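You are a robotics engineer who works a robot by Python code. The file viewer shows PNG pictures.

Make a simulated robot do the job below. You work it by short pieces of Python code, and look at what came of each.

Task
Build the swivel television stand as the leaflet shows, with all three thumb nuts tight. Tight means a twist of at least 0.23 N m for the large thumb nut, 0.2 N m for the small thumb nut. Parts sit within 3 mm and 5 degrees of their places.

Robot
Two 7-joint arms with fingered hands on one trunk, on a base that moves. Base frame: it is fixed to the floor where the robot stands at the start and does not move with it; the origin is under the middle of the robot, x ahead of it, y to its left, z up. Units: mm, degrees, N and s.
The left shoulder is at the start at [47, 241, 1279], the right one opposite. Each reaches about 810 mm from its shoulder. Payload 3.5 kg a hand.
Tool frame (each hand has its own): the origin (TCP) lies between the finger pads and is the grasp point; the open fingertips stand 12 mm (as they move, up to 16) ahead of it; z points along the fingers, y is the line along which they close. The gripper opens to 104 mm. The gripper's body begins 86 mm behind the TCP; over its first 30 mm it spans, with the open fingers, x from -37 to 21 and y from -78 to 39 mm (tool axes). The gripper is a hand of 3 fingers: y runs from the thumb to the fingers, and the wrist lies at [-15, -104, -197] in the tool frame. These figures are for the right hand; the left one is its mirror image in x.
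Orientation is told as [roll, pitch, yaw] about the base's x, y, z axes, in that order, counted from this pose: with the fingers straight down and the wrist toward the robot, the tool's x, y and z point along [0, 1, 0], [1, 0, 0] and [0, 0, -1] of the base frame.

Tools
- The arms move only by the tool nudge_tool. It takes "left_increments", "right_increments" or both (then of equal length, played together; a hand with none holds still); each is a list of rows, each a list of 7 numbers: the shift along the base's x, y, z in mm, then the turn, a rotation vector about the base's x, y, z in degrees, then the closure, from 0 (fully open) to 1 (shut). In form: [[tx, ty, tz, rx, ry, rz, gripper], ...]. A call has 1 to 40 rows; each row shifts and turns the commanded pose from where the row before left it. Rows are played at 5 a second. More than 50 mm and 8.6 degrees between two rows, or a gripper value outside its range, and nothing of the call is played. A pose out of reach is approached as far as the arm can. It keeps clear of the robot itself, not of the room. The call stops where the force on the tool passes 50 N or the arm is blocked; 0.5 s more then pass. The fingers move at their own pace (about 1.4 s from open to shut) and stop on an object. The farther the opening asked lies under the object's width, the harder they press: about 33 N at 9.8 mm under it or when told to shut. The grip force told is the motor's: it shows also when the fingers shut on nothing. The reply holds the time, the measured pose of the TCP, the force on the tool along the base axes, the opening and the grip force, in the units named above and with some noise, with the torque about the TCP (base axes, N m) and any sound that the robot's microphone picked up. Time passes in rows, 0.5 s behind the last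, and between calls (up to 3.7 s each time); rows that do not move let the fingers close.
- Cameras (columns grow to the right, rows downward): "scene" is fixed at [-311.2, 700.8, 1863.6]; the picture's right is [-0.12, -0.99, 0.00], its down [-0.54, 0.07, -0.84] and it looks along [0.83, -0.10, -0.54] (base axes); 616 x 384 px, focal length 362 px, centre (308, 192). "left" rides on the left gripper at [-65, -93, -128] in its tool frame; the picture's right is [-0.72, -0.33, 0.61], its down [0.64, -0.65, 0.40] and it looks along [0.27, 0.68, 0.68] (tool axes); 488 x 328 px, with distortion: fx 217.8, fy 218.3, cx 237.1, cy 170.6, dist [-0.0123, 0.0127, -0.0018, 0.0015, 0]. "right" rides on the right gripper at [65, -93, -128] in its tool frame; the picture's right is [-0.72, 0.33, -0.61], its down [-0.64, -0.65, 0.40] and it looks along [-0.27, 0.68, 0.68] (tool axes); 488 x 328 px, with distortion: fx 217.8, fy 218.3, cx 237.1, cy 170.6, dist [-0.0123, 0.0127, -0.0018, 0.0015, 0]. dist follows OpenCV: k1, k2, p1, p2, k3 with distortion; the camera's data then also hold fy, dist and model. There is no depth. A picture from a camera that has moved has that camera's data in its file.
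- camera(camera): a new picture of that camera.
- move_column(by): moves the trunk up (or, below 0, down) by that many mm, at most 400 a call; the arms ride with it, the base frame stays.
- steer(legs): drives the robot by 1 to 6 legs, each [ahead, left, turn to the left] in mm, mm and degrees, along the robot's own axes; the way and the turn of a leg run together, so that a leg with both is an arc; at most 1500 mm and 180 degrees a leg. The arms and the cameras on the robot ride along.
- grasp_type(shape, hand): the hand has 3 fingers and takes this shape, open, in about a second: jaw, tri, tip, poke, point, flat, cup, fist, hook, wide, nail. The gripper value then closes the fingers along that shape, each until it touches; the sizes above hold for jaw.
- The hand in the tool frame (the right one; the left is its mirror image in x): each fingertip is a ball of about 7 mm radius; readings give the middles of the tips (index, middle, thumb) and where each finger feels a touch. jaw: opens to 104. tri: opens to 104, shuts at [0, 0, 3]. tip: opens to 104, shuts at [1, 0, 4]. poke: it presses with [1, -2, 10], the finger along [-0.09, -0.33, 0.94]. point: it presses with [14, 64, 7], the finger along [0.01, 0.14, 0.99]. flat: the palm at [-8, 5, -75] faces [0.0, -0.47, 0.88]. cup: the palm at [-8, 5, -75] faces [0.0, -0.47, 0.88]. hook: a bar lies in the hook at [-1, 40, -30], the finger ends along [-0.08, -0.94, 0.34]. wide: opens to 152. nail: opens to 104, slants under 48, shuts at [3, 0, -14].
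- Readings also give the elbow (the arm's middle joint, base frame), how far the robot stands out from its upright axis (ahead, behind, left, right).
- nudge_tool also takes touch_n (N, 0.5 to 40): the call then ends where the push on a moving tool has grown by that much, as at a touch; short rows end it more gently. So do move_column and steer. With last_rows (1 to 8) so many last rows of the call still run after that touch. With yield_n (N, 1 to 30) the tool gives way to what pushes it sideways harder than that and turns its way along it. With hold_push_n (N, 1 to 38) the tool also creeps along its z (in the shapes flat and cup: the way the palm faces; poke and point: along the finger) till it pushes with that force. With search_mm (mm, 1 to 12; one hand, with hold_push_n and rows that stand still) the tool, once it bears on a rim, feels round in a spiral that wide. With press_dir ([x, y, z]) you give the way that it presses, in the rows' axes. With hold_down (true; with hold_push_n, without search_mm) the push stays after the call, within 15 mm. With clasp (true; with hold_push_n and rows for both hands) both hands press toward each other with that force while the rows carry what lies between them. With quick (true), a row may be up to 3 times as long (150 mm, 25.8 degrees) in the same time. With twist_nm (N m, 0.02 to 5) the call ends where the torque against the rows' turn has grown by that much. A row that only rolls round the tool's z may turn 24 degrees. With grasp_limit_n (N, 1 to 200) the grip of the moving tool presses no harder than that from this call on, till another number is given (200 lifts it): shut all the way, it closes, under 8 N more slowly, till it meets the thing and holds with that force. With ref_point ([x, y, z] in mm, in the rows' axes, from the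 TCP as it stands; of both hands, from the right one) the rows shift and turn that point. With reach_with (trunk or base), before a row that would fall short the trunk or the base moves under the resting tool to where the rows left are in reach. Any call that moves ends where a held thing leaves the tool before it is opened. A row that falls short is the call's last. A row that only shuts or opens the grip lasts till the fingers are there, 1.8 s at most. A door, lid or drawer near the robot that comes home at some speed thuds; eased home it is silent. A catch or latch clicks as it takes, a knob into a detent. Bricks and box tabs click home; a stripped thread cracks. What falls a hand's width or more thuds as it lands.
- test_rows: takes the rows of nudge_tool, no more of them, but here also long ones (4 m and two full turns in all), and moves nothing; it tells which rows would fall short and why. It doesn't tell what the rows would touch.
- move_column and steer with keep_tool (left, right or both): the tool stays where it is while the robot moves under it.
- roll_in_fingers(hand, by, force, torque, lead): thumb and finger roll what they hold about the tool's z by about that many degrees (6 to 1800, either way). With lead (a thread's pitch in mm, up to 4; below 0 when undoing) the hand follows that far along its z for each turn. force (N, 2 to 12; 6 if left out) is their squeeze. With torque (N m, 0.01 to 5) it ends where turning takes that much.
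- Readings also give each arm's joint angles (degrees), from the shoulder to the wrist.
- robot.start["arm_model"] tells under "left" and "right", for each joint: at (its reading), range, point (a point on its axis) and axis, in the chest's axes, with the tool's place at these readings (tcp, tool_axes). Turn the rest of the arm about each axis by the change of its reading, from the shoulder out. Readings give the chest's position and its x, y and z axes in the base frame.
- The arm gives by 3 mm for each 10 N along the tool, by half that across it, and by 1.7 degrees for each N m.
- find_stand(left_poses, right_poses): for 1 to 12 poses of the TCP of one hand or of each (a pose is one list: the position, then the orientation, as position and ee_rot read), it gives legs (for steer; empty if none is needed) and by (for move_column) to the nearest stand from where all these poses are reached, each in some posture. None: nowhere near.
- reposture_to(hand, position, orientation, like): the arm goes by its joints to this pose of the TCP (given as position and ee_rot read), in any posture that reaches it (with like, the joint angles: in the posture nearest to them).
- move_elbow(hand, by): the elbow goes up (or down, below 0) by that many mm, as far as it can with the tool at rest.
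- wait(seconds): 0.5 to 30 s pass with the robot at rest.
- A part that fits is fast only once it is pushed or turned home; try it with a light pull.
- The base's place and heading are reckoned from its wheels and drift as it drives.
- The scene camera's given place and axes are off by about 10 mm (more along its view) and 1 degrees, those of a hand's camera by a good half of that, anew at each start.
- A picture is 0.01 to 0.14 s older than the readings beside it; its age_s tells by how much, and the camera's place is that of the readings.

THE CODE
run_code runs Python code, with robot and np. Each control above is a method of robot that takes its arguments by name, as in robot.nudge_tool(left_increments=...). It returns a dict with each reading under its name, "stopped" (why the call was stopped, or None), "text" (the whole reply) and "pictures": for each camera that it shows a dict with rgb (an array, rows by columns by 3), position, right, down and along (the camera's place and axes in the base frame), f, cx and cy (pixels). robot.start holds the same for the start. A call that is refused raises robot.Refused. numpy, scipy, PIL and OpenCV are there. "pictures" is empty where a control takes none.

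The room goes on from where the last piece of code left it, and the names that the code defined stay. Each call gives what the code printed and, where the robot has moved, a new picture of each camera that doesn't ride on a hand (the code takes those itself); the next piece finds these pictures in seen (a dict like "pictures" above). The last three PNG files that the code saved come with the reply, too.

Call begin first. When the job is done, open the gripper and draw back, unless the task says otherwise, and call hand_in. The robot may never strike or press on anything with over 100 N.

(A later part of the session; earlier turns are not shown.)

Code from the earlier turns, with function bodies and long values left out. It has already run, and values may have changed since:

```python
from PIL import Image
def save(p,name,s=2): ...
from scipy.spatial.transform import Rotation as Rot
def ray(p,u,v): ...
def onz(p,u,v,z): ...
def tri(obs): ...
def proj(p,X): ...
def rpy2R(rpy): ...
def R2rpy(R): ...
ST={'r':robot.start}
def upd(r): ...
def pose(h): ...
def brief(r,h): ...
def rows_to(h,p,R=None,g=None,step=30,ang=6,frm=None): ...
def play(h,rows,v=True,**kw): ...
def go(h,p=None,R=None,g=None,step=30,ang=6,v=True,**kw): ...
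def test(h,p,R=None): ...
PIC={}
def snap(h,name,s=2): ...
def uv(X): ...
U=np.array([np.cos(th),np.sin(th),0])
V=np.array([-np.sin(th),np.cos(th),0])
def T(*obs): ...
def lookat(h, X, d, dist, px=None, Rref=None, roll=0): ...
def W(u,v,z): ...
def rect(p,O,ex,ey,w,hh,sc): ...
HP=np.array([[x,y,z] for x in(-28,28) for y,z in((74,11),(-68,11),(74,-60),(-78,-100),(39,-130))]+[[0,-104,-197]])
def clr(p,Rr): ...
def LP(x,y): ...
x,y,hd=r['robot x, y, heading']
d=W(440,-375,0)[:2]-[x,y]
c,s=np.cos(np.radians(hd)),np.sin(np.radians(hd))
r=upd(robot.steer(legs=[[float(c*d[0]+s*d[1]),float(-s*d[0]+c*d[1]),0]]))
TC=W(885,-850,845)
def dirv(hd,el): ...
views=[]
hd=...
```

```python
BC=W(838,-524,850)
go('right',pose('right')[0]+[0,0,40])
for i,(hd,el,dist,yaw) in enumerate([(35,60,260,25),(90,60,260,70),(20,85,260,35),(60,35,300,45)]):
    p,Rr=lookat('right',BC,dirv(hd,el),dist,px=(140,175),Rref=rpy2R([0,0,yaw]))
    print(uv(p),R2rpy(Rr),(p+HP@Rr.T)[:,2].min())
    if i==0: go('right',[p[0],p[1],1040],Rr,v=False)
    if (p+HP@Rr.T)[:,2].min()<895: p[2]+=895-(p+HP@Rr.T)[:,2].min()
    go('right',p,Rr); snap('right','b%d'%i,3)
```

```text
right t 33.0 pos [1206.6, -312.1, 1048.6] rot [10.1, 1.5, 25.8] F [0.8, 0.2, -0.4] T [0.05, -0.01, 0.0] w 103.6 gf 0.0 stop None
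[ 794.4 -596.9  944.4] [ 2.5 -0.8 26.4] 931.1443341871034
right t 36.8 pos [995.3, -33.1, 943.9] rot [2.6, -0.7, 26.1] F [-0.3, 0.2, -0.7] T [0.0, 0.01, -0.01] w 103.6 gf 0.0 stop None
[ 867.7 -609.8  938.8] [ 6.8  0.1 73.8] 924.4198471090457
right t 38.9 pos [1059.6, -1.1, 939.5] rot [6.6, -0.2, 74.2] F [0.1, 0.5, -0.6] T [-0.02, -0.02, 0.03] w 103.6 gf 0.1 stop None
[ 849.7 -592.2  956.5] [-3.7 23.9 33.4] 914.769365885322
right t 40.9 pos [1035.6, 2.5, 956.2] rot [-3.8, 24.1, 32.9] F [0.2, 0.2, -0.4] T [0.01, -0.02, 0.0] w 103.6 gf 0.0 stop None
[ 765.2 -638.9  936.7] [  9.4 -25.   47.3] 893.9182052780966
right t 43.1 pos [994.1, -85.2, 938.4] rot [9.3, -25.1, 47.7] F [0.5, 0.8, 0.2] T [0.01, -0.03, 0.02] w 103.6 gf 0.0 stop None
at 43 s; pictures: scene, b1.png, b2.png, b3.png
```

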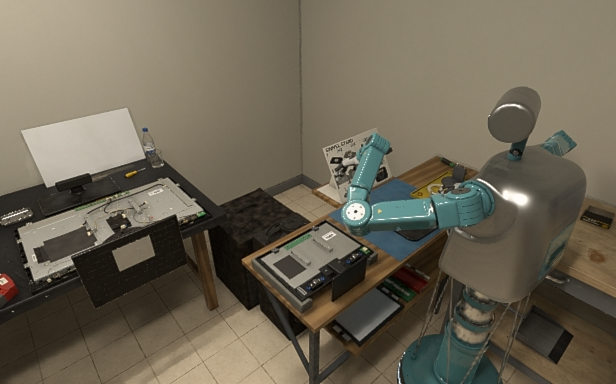

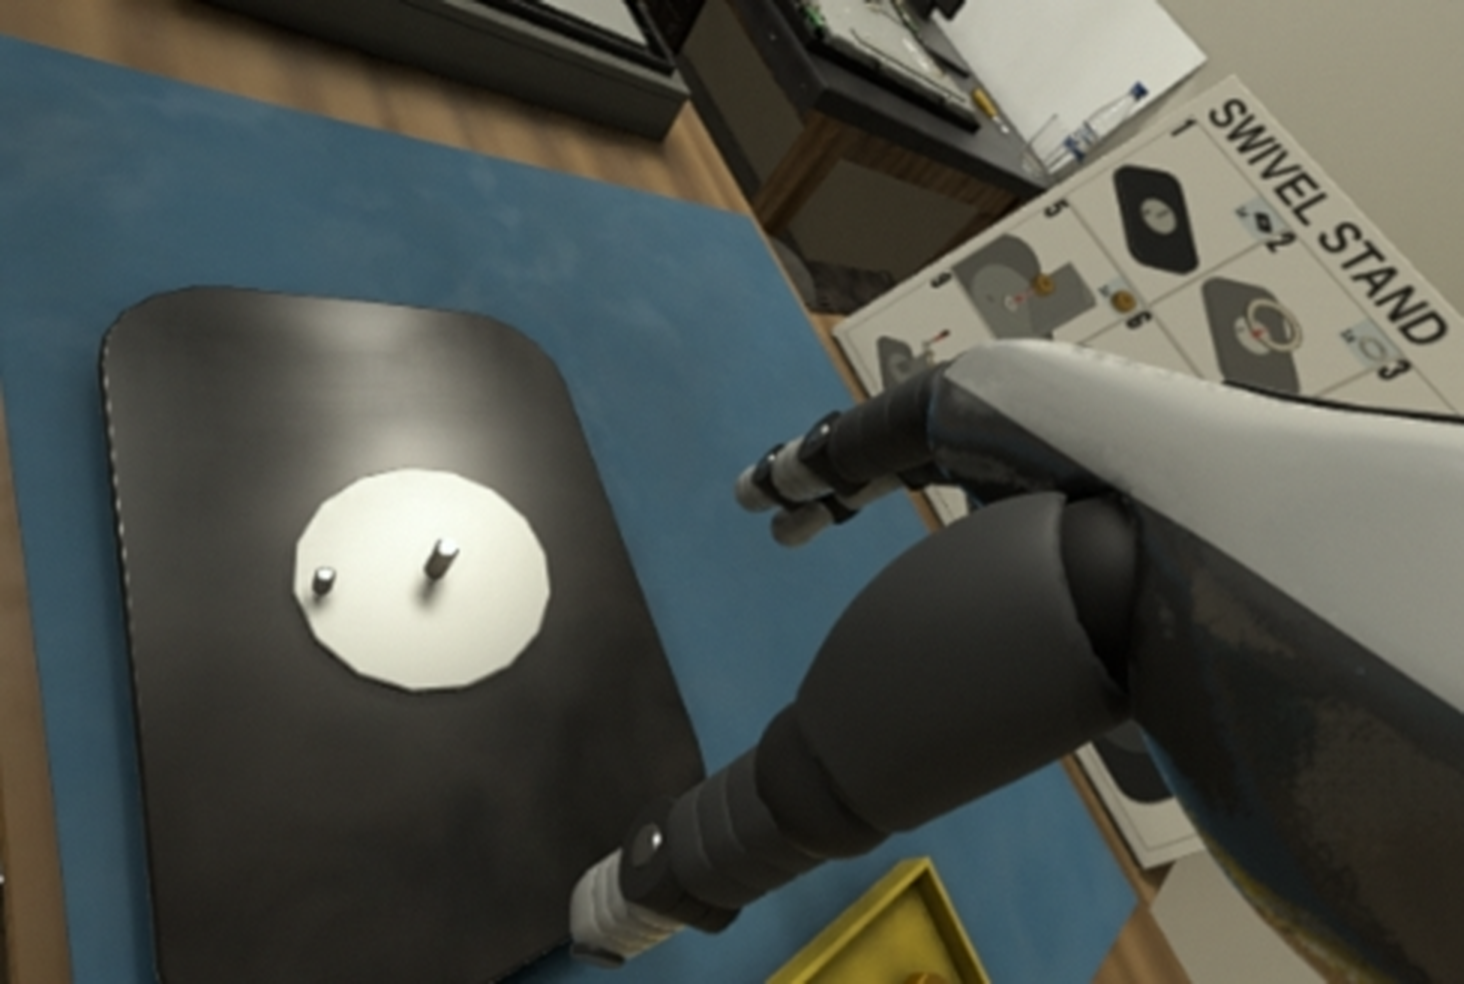

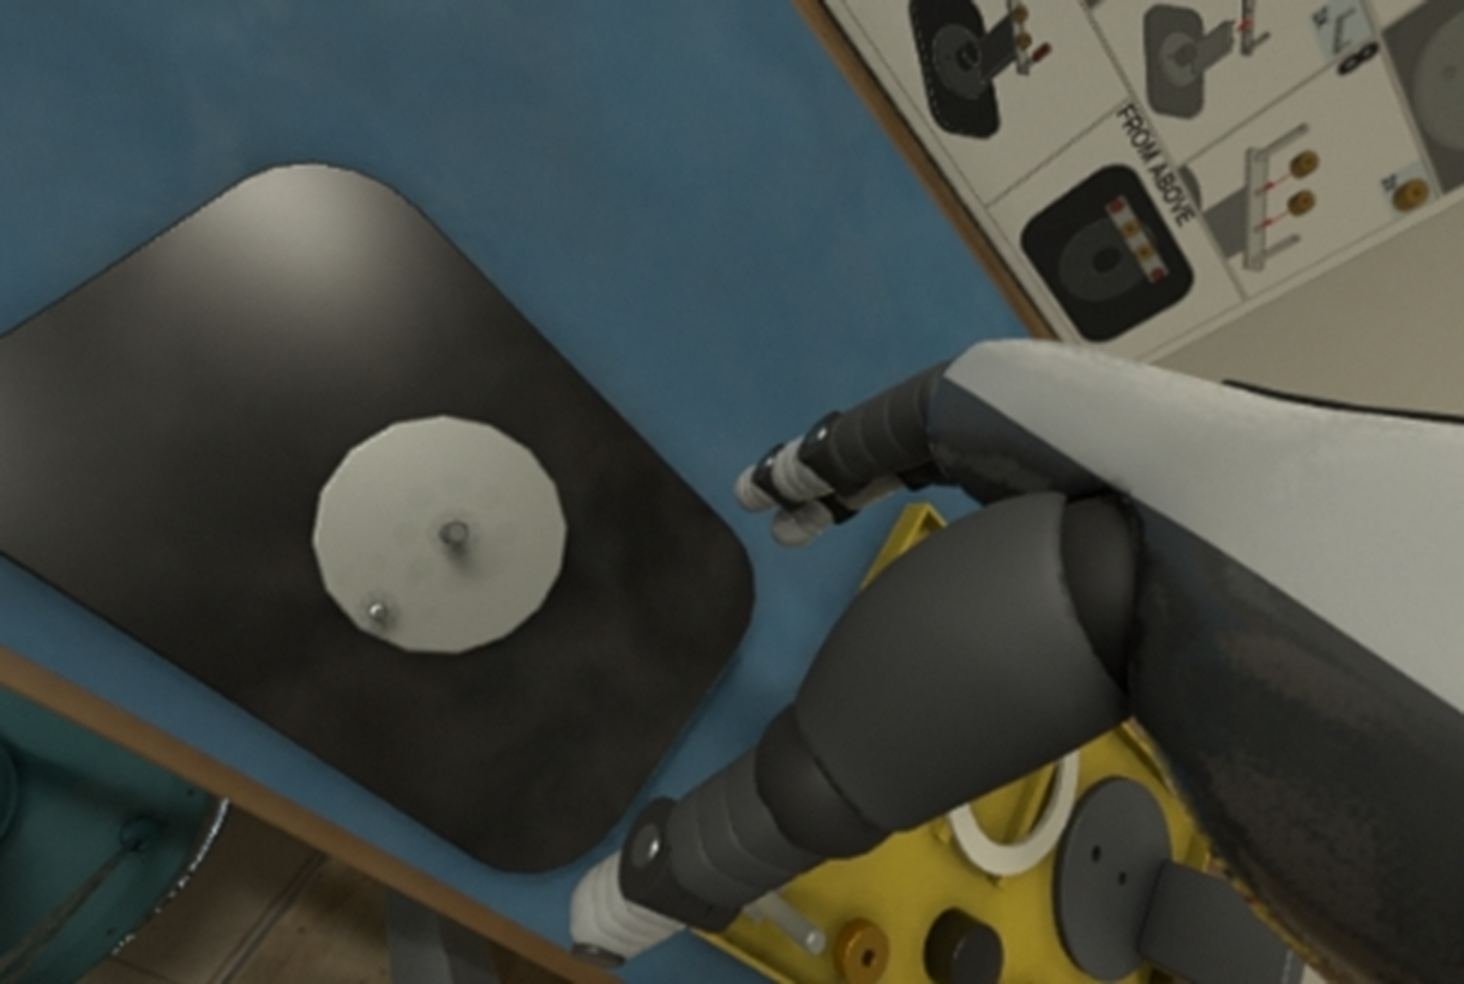

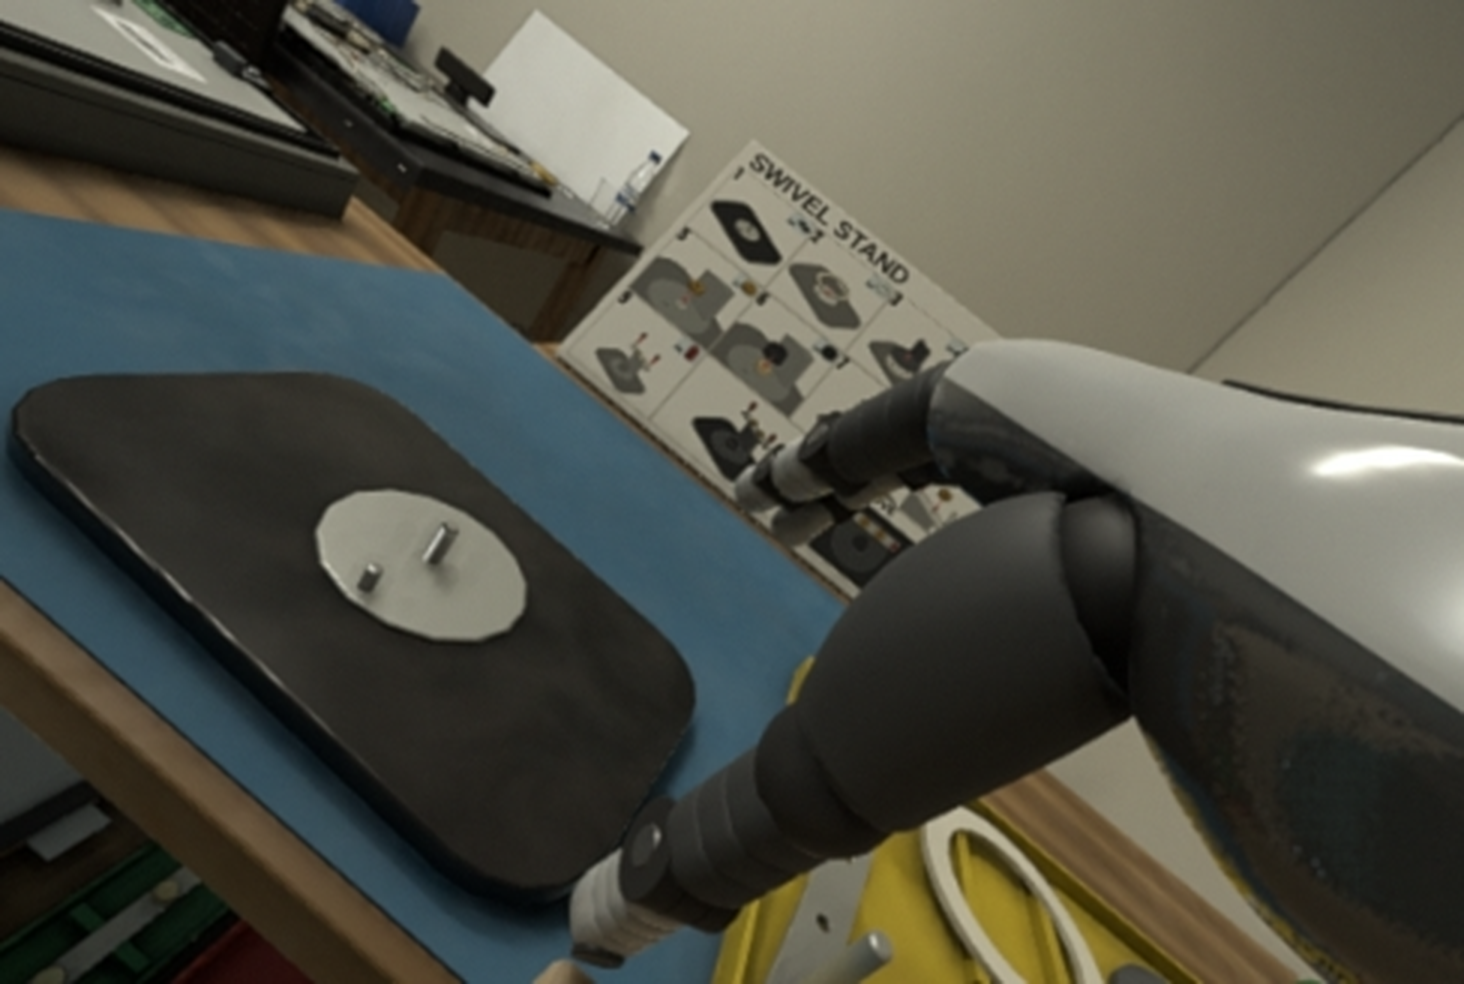

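View /workdir/runs/start0/b0.png

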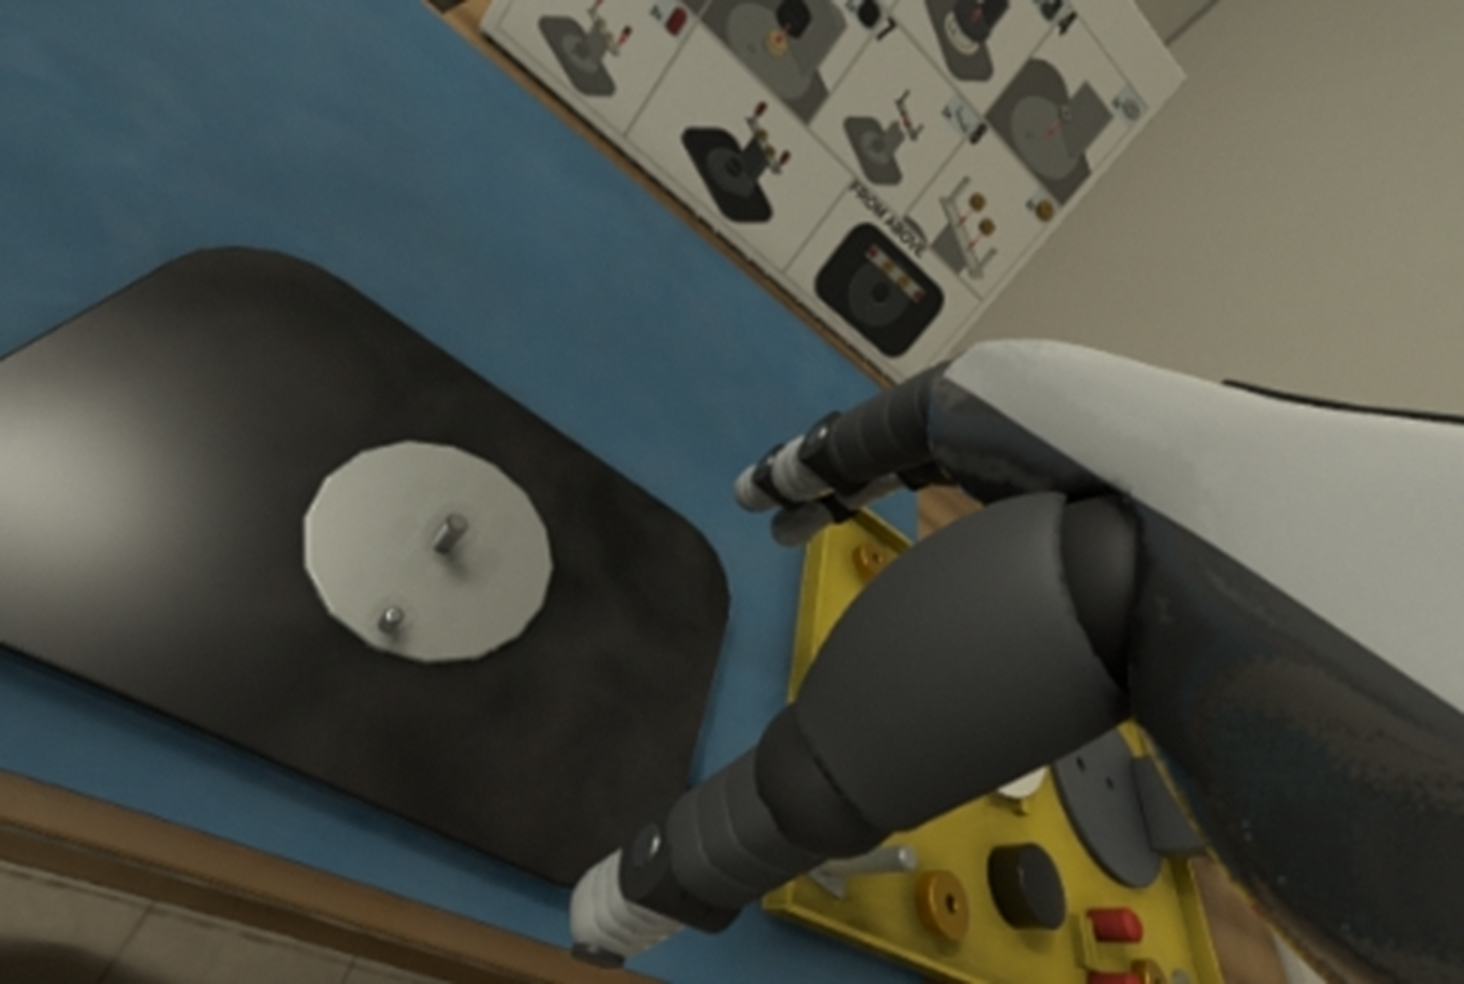

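```python
from scipy.optimize import least_squares
OBS={
't0':dict(nutA=(183,330),post1=(196,394),h1=(147,531),h2=(87,641),nutL=(283,737),nkp=(607,506),nkc=(657,514),s1=(626,662),s2=(610,730),nutB=(677,703),wash=(741,690),tfl=(63,235),tfr=(743,428),mfr=(360,120),mnr=(253,916),lbr=(347,87)),
't1':dict(nutA=(24,388),post1=(152,463),h1=(146,622),h2=(169,745),nutL=(397,739),nkp=(521,434),nkc=(561,427),s1=(603,564),s2=(619,620),nutB=(646,579),wash=(677,550),tfr=(592,320),tnr=(737,585),mnr=(442,878),post2=(233,853)),
't2':dict(nutA=(320,338),post1=(284,363),h1=(207,475),h2=(105,545),nutL=(209,686),nkp=(649,587),nkc=(702,612),s1=(603,748),s2=(555,819),tfl=(274,259),tnr=(797,968),mfr=(547,239),mnr=(80,870),lbr=(545,215),fab=(344,79)),
'b0':dict(stud=(456,523),pin=(394,614),nkp=(1081,764),nkc=(1110,783),nutL=(951,903),nutA=(876,560),post2=(903,858),lbl=(481,32),fab=(785,272)),
'b1':dict(stud=(447,547),pin=(325,574),tfl=(928,857),mfl=(749,216),mfr=(1138,903),ltl=(1231,74),lbl=(833,331),lbr=(1145,866),wb=(1208,58),bc=(1140,91)),
'b2':dict(stud=(455,532),pin=(377,609),tfl=(924,503),nkp=(1096,853),nkc=(1122,878),nutL=(868,957),post2=(815,940),fab=(989,206)),
'b3':dict(stud=(449,529),pin=(374,569),mfl=(443,273),ltl=(753,140),lbl=(558,351),wb=(690,134),bc=(654,157),h2=(823,920),post2=(877,943)),
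'r4':{k:(v[0]*1.5,v[1]*1.5) for k,v in dict(stud=(205,523),pin=(167,570),tfl=(440,460),nutA=(458,503),nkp=(572,620),nkc=(589,631),mfl=(189,138),mfr=(521,401),lbl=(289,202),lbr=(521,389)).items()}}
CORR={'left':np.zeros(6),'right':np.zeros(6)}
def cp(n,c=None):
    p=dict(PIC[n]) if isinstance(n,str) else dict(n)
    if c is None: c=CORR[p['hand']]
    M=np.stack([p['right'],p['down'],p['along']],1)
    p['position']=p['position']+M@c[:3]; M=M@Rot.from_rotvec(np.radians(c[3:])).as_matrix()
    p['right'],p['down'],p['along']=M.T; return p
def px(a,s=3): return ((a[0]+.5)/s-.5,(a[1]+.5)/s-.5)
def BA(OBS,fixed={},v=True):
    names=sorted({k for o in OBS.values() for k in o if sum(k in q for q in OBS.values())>1 or k in fixed})
    X0=np.array([fixed[k] if k in fixed else tri([(cp(n),*px(o[k])) for n,o in OBS.items() if k in o])[0] for k in names])
    def res(x):
        c=x[:6];X=x[6:].reshape(-1,3);out=[c[:3]/6*.4,c[3:]/.7*.4]
        for n,o in OBS.items():
            ks=[k for k in o if k in names]
            out.append((proj(cp(n,c),X[[names.index(k) for k in ks]])-np.array([px(o[k]) for k in ks])).ravel())
        for k in fixed: out.append((X[names.index(k)]-fixed[k])*2)
        return np.concatenate(out)
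    s=least_squares(res,np.r_[np.zeros(6),X0.ravel()],loss='soft_l1',f_scale=.7)
    cov=np.linalg.inv(s.jac.T@s.jac)*np.mean(s.fun**2)*1.5
    print('corr',np.round(s.x[:6],2).tolist(),'sd',np.round(np.sqrt(np.diag(cov))[:6],2).tolist(),'rms',np.sqrt(np.mean(s.fun**2)),'max',abs(s.fun).max())
    return s.x[:6],dict(zip(names,s.x[6:].reshape(-1,3)))
c,PT=BA(OBS); CORR['right']=c
for k,X in PT.items(): print(k,X,uv(X))
```

```text
corr [-5.99, 0.16, 10.2, -0.34, 0.56, 0.04] sd [0.63, 0.7, 0.54, 0.09, 0.1, 0.06] rms 0.41317816267104635 max 1.538147278978954
bc [1983.8 1651.8  993.8] [2572.4  215.2  993.8]
fab [1357.5  154.   831.4] [1200.3 -652.5  831.4]
h1 [1164.7 -117.5  826.5] [ 886.6 -764.3  826.5]
h2 [1122.4 -135.5  827.5] [ 841.7 -754.7  827.5]
lbl [1205.9  362.1  823.5] [1195.6 -395.1  823.5]
lbr [1445.    23.2  823.5] [1197.  -809.8  823.5]
ltl [1325.3  448.7 1080.3] [1343.  -392.6 1080.3]
mfl [1120.9  449.1  821.2] [1175.7 -275.   821.2]
mfr [1435.4    4.   819.5] [1178.  -820.   819.5]
mnr [1076.3 -245.3  817.5] [ 741.  -818.3  817.5]
nkc [1341.5 -293.4  830.6] [  930.6 -1009.8   830.6]
nkp [1321.4 -264.4  830.6] [ 930.8 -974.5  830.6]
nutA [1239.3  -61.6  835.4] [ 979.8 -761.3  835.4]
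nutB [1248.4 -364.8  826.1] [  813.4 -1014.9   826.1]
nutL [1127.9 -210.8  837.1] [ 803.  -819.6  837.1]
pin [968.4  26.4 847.6] [ 808.4 -533.8  847.6]
post1 [1204.  -100.8  870.8] [ 928.5 -773.1  870.8]
post2 [1082.3 -152.2  873.1] [ 799.3 -745.5  873.1]
s1 [1242.7 -320.1  837.7] [ 834.4 -975.   837.7]
s2 [1207.4 -331.1  837.6] [ 799.1 -963.7  837.6]
stud [998.2  45.  856.4] [ 843.5 -535.6  856.4]
tfl [1241.    -6.8  835.6] [1012.7 -717.4  835.6]
tfr [1453.9 -313.5  837. ] [ 1011.1 -1090.7   837. ]
tnr [1265.8 -456.5  829.1] [  775.1 -1100.    829.1]
wash [1289.  -407.9  815.1] [  821.9 -1073.5   815.1]
wb [2042.1 1652.8 1104.1] [2620.8  182.6 1104.1]
at 43 s; pictures: none, as the robot has not moved
```

```python
from PIL import ImageDraw
def circ(C,r,n=48,R=np.eye(3)): 
    a=np.linspace(0,2*np.pi,n+1); return np.array(C)+np.stack([np.cos(a),np.sin(a),0*a],1)@R.T*r
def show(n,name,box=None,s=4,lines=[],pts=[],grid=False,gain=1):
    p=cp(n); rgb=np.clip(p['rgb']*float(gain),0,255).astype(np.uint8)
    if box is None: box=(0,0,rgb.shape[1],rgb.shape[0])
    im=Image.fromarray(rgb).crop(box); im=im.resize((im.width*s,im.height*s),Image.BICUBIC); d=ImageDraw.Draw(im)
    f=lambda X:[((u-box[0]+.5)*s,(v-box[1]+.5)*s) for u,v in proj(p,X)]
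    cols=['red','lime','cyan','magenta','yellow','orange','white']
    for i,l in enumerate(lines): d.line(f(l),fill=cols[i%7],width=1)
    for i,X in enumerate(pts):
        u,v=f(X)[0]; d.line([(u-6,v),(u+6,v)],fill=cols[i%7]); d.line([(u,v-6),(u,v+6)],fill=cols[i%7])
    if name: im.save(name+'.png')
    return im
p=cp('b2'); tp,tR=p['tcp']; tips=tp+np.array(ST['r']['right_fingertips'])@tR.T
M=np.stack([p['right'],p['down'],p['along']],1)
def ball(p,X,r):
    d=X-p['position'];d/=np.linalg.norm(d);a=np.cross(d,[0,0,1.]);a/=np.linalg.norm(a);return circ(X,r,R=np.stack([a,np.cross(d,a),d],1))
p0=PIC['b2']
show('b2','a',(160,120,330,328),5,lines=[ball(p,t,7) for t in tips])
print(proj(p,tips),proj(p0,tips))
def top(n,C,w,h,sc,name=None,gain=1,tick=10):
    p=cp(n); C=np.array(C,float); c=uv(C)
    a=rect(p,C+U*h/2+V*w/2,-V,-U,w,h,sc); a=np.clip(a*float(gain),0,255).astype(np.uint8); im=Image.fromarray(a); d=ImageDraw.Draw(im)
    for v in np.arange(np.ceil((c[1]-w/2)/tick)*tick,c[1]+w/2,tick):
        x=(c[1]+w/2-v)*sc; d.line([(x,0),(x,8)],fill='white'); 
        if v%(2*tick)==0: d.text((x-10,10),'%d'%v,fill='white')
    for u in np.arange(np.ceil((c[0]-h/2)/tick)*tick,c[0]+h/2,tick):
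        y=(c[0]+h/2-u)*sc; d.line([(0,y),(8,y)],fill='white'); 
        if u%(2*tick)==0: d.text((10,y-5),'%d'%u,fill='white')
    if name: im.save(name+'.png')
    return im
def tile(ims,name,nc=2):
    w=max(i.width for i in ims);h=max(i.height for i in ims);nr=(len(ims)+nc-1)//nc
    o=Image.new('RGB',(w*nc,h*nr))
    for k,i in enumerate(ims): o.paste(i,(k%nc*w,k//nc*h))
    o.save(name+'.png')
tile([top(n,W(843.5,-535.6,836),120,120,5) for n in ['b0','b1','b2','b3']],'b')
tile([top(n,W(890,-900,832),420,260,3) for n in ['t0','t2']],'c',1)
```

```text
[[252.6 160.2]
 [264.6 172.7]
 [204.9 300.6]] [[247.6 162.1]
 [259.2 174. ]
 [199.1 292. ]]
at 43 s; pictures: a.png, b.png, c.png
```

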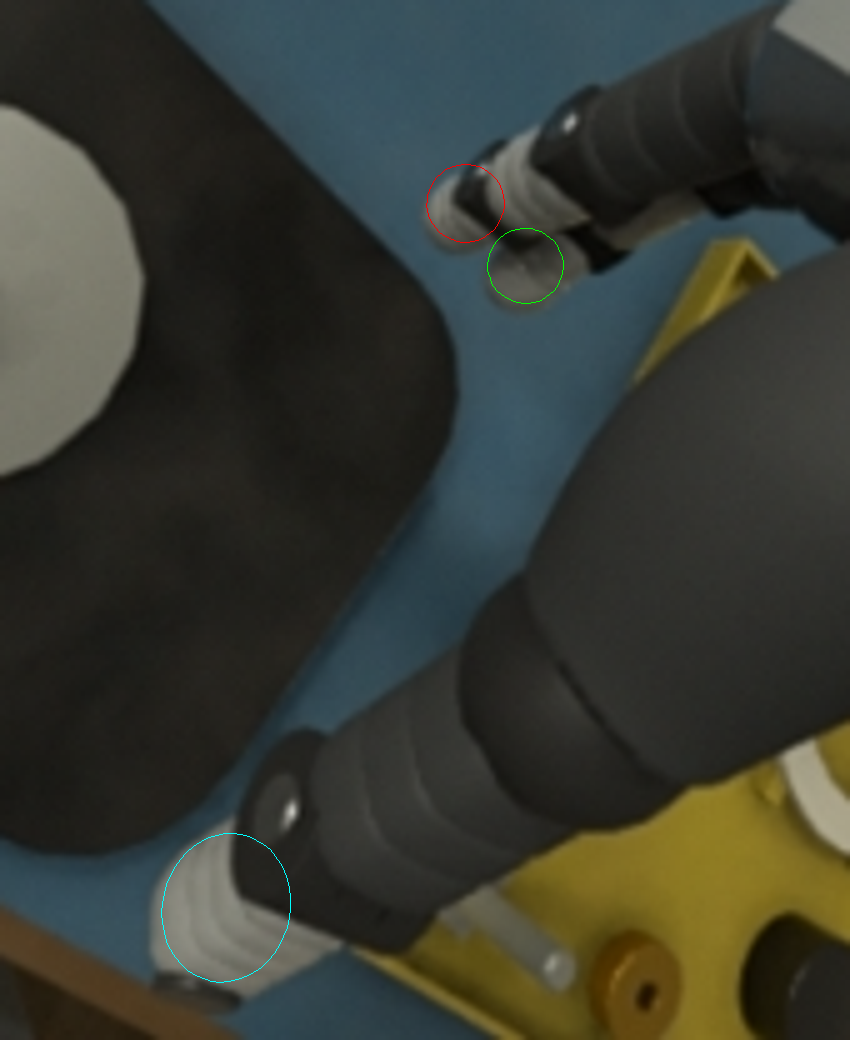

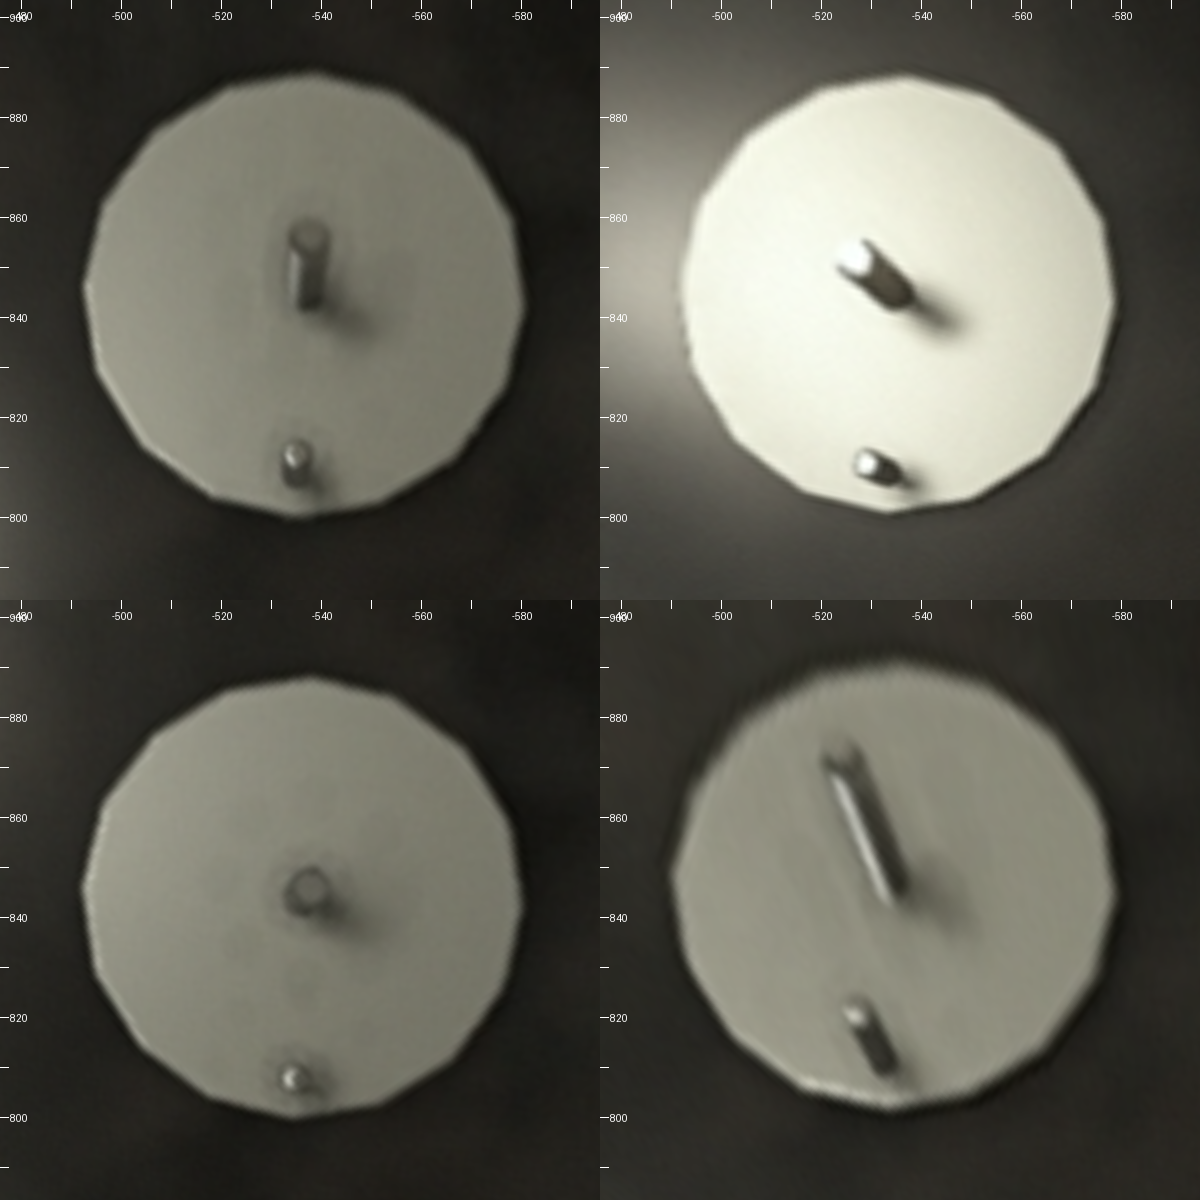

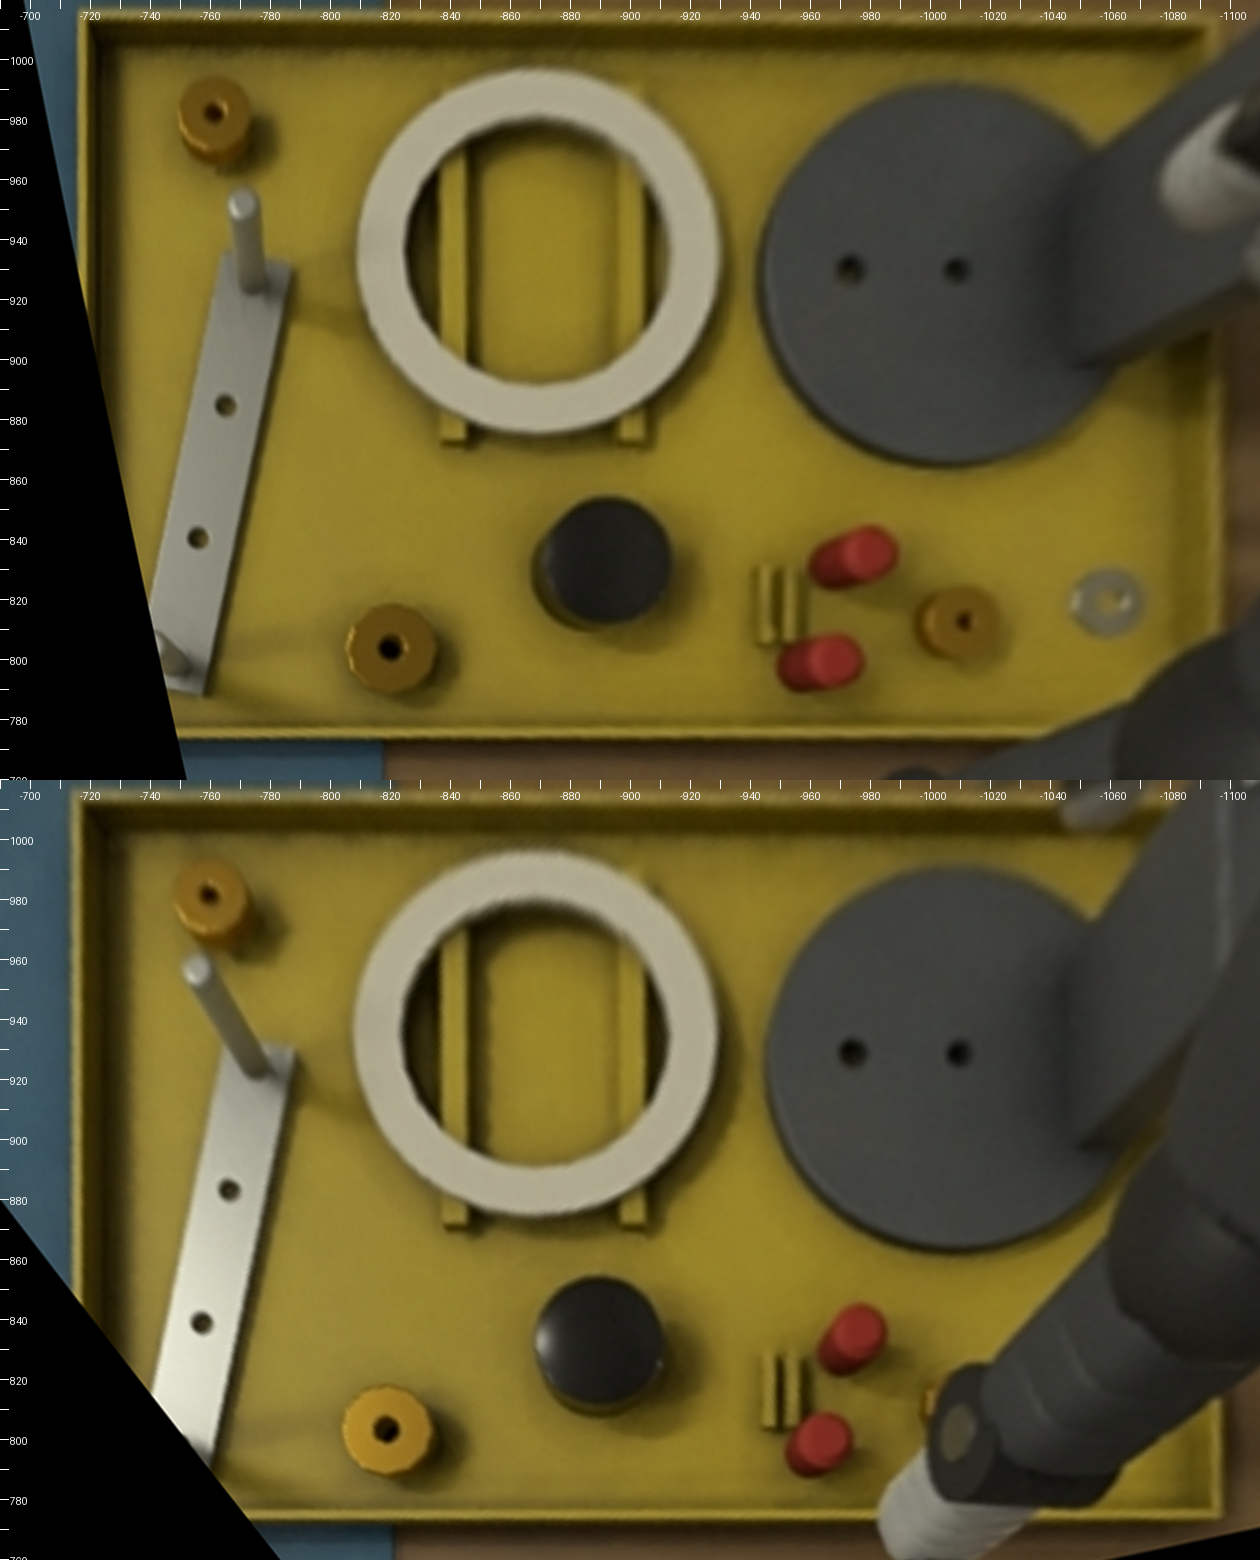

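```python
go('right',W(800,-660,1030),rpy2R([0,0,35]))
go('right',W(830,-860,1050),rpy2R([0,0,35]))
BC=W(843.7,-535.8,840)
for i,(hd,el,dist,yaw) in enumerate([(20,60,260,35),(-30,55,260,-15),(-40,30,270,-30)]):
    p,Rr=lookat('left',BC,dirv(hd,el),dist,px=(335,175),Rref=rpy2R([0,0,yaw]))
    print(uv(p),R2rpy(Rr),(p+HP@Rr.T)[:,2].min())
    if i==0: go('left',[p[0],p[1],1060],Rr,v=False)
    if (p+HP@Rr.T)[:,2].min()<875: p[2]+=875-(p+HP@Rr.T)[:,2].min()
    go('left',p,Rr); snap('left','a%d'%i,3)
```

```text
right t 44.0 pos [1008.6, -82.5, 971.1] rot [6.4, -15.6, 43.2] F [0.2, 0.5, -0.4] T [0.01, 0.0, -0.01] w 103.6 gf 0.1 stop None
right t 46.1 pos [1175.6, -228.2, 1049.0] rot [0.2, -0.2, 34.8] F [-0.4, 0.1, -0.5] T [0.02, -0.01, 0.03] w 103.6 gf 0.1 stop None
[ 813.6 -454.   932.6] [-4.6 -0.8 32.6] 918.4916159691712
left t 50.6 pos [925.8, 93.3, 934.4] rot [-4.3, -1.0, 32.5] F [-0.2, 0.0, 0.3] T [-0.03, 0.0, -0.03] w 103.5 gf 0.0 stop None
[ 883.8 -453.2  928.1] [ -5.6  -5.7 -17.6] 907.711247876682
left t 52.9 pos [987.5, 133.4, 926.7] rot [-5.6, -5.6, -17.5] F [-0.5, 0.1, 0.8] T [0.01, 0.04, 0.03] w 103.5 gf 0.0 stop None
[ 887.3 -425.4  905.5] [ -6.8 -30.9 -30.5] 858.3705719651094
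left t 54.4 pos [968.2, 162.9, 921.0] rot [-7.1, -30.9, -30.3] F [-0.1, 0.2, -0.6] T [-0.02, -0.02, -0.03] w 103.5 gf 0.0 stop None
at 54 s; pictures: scene, a0.png, a1.png, a2.png
```

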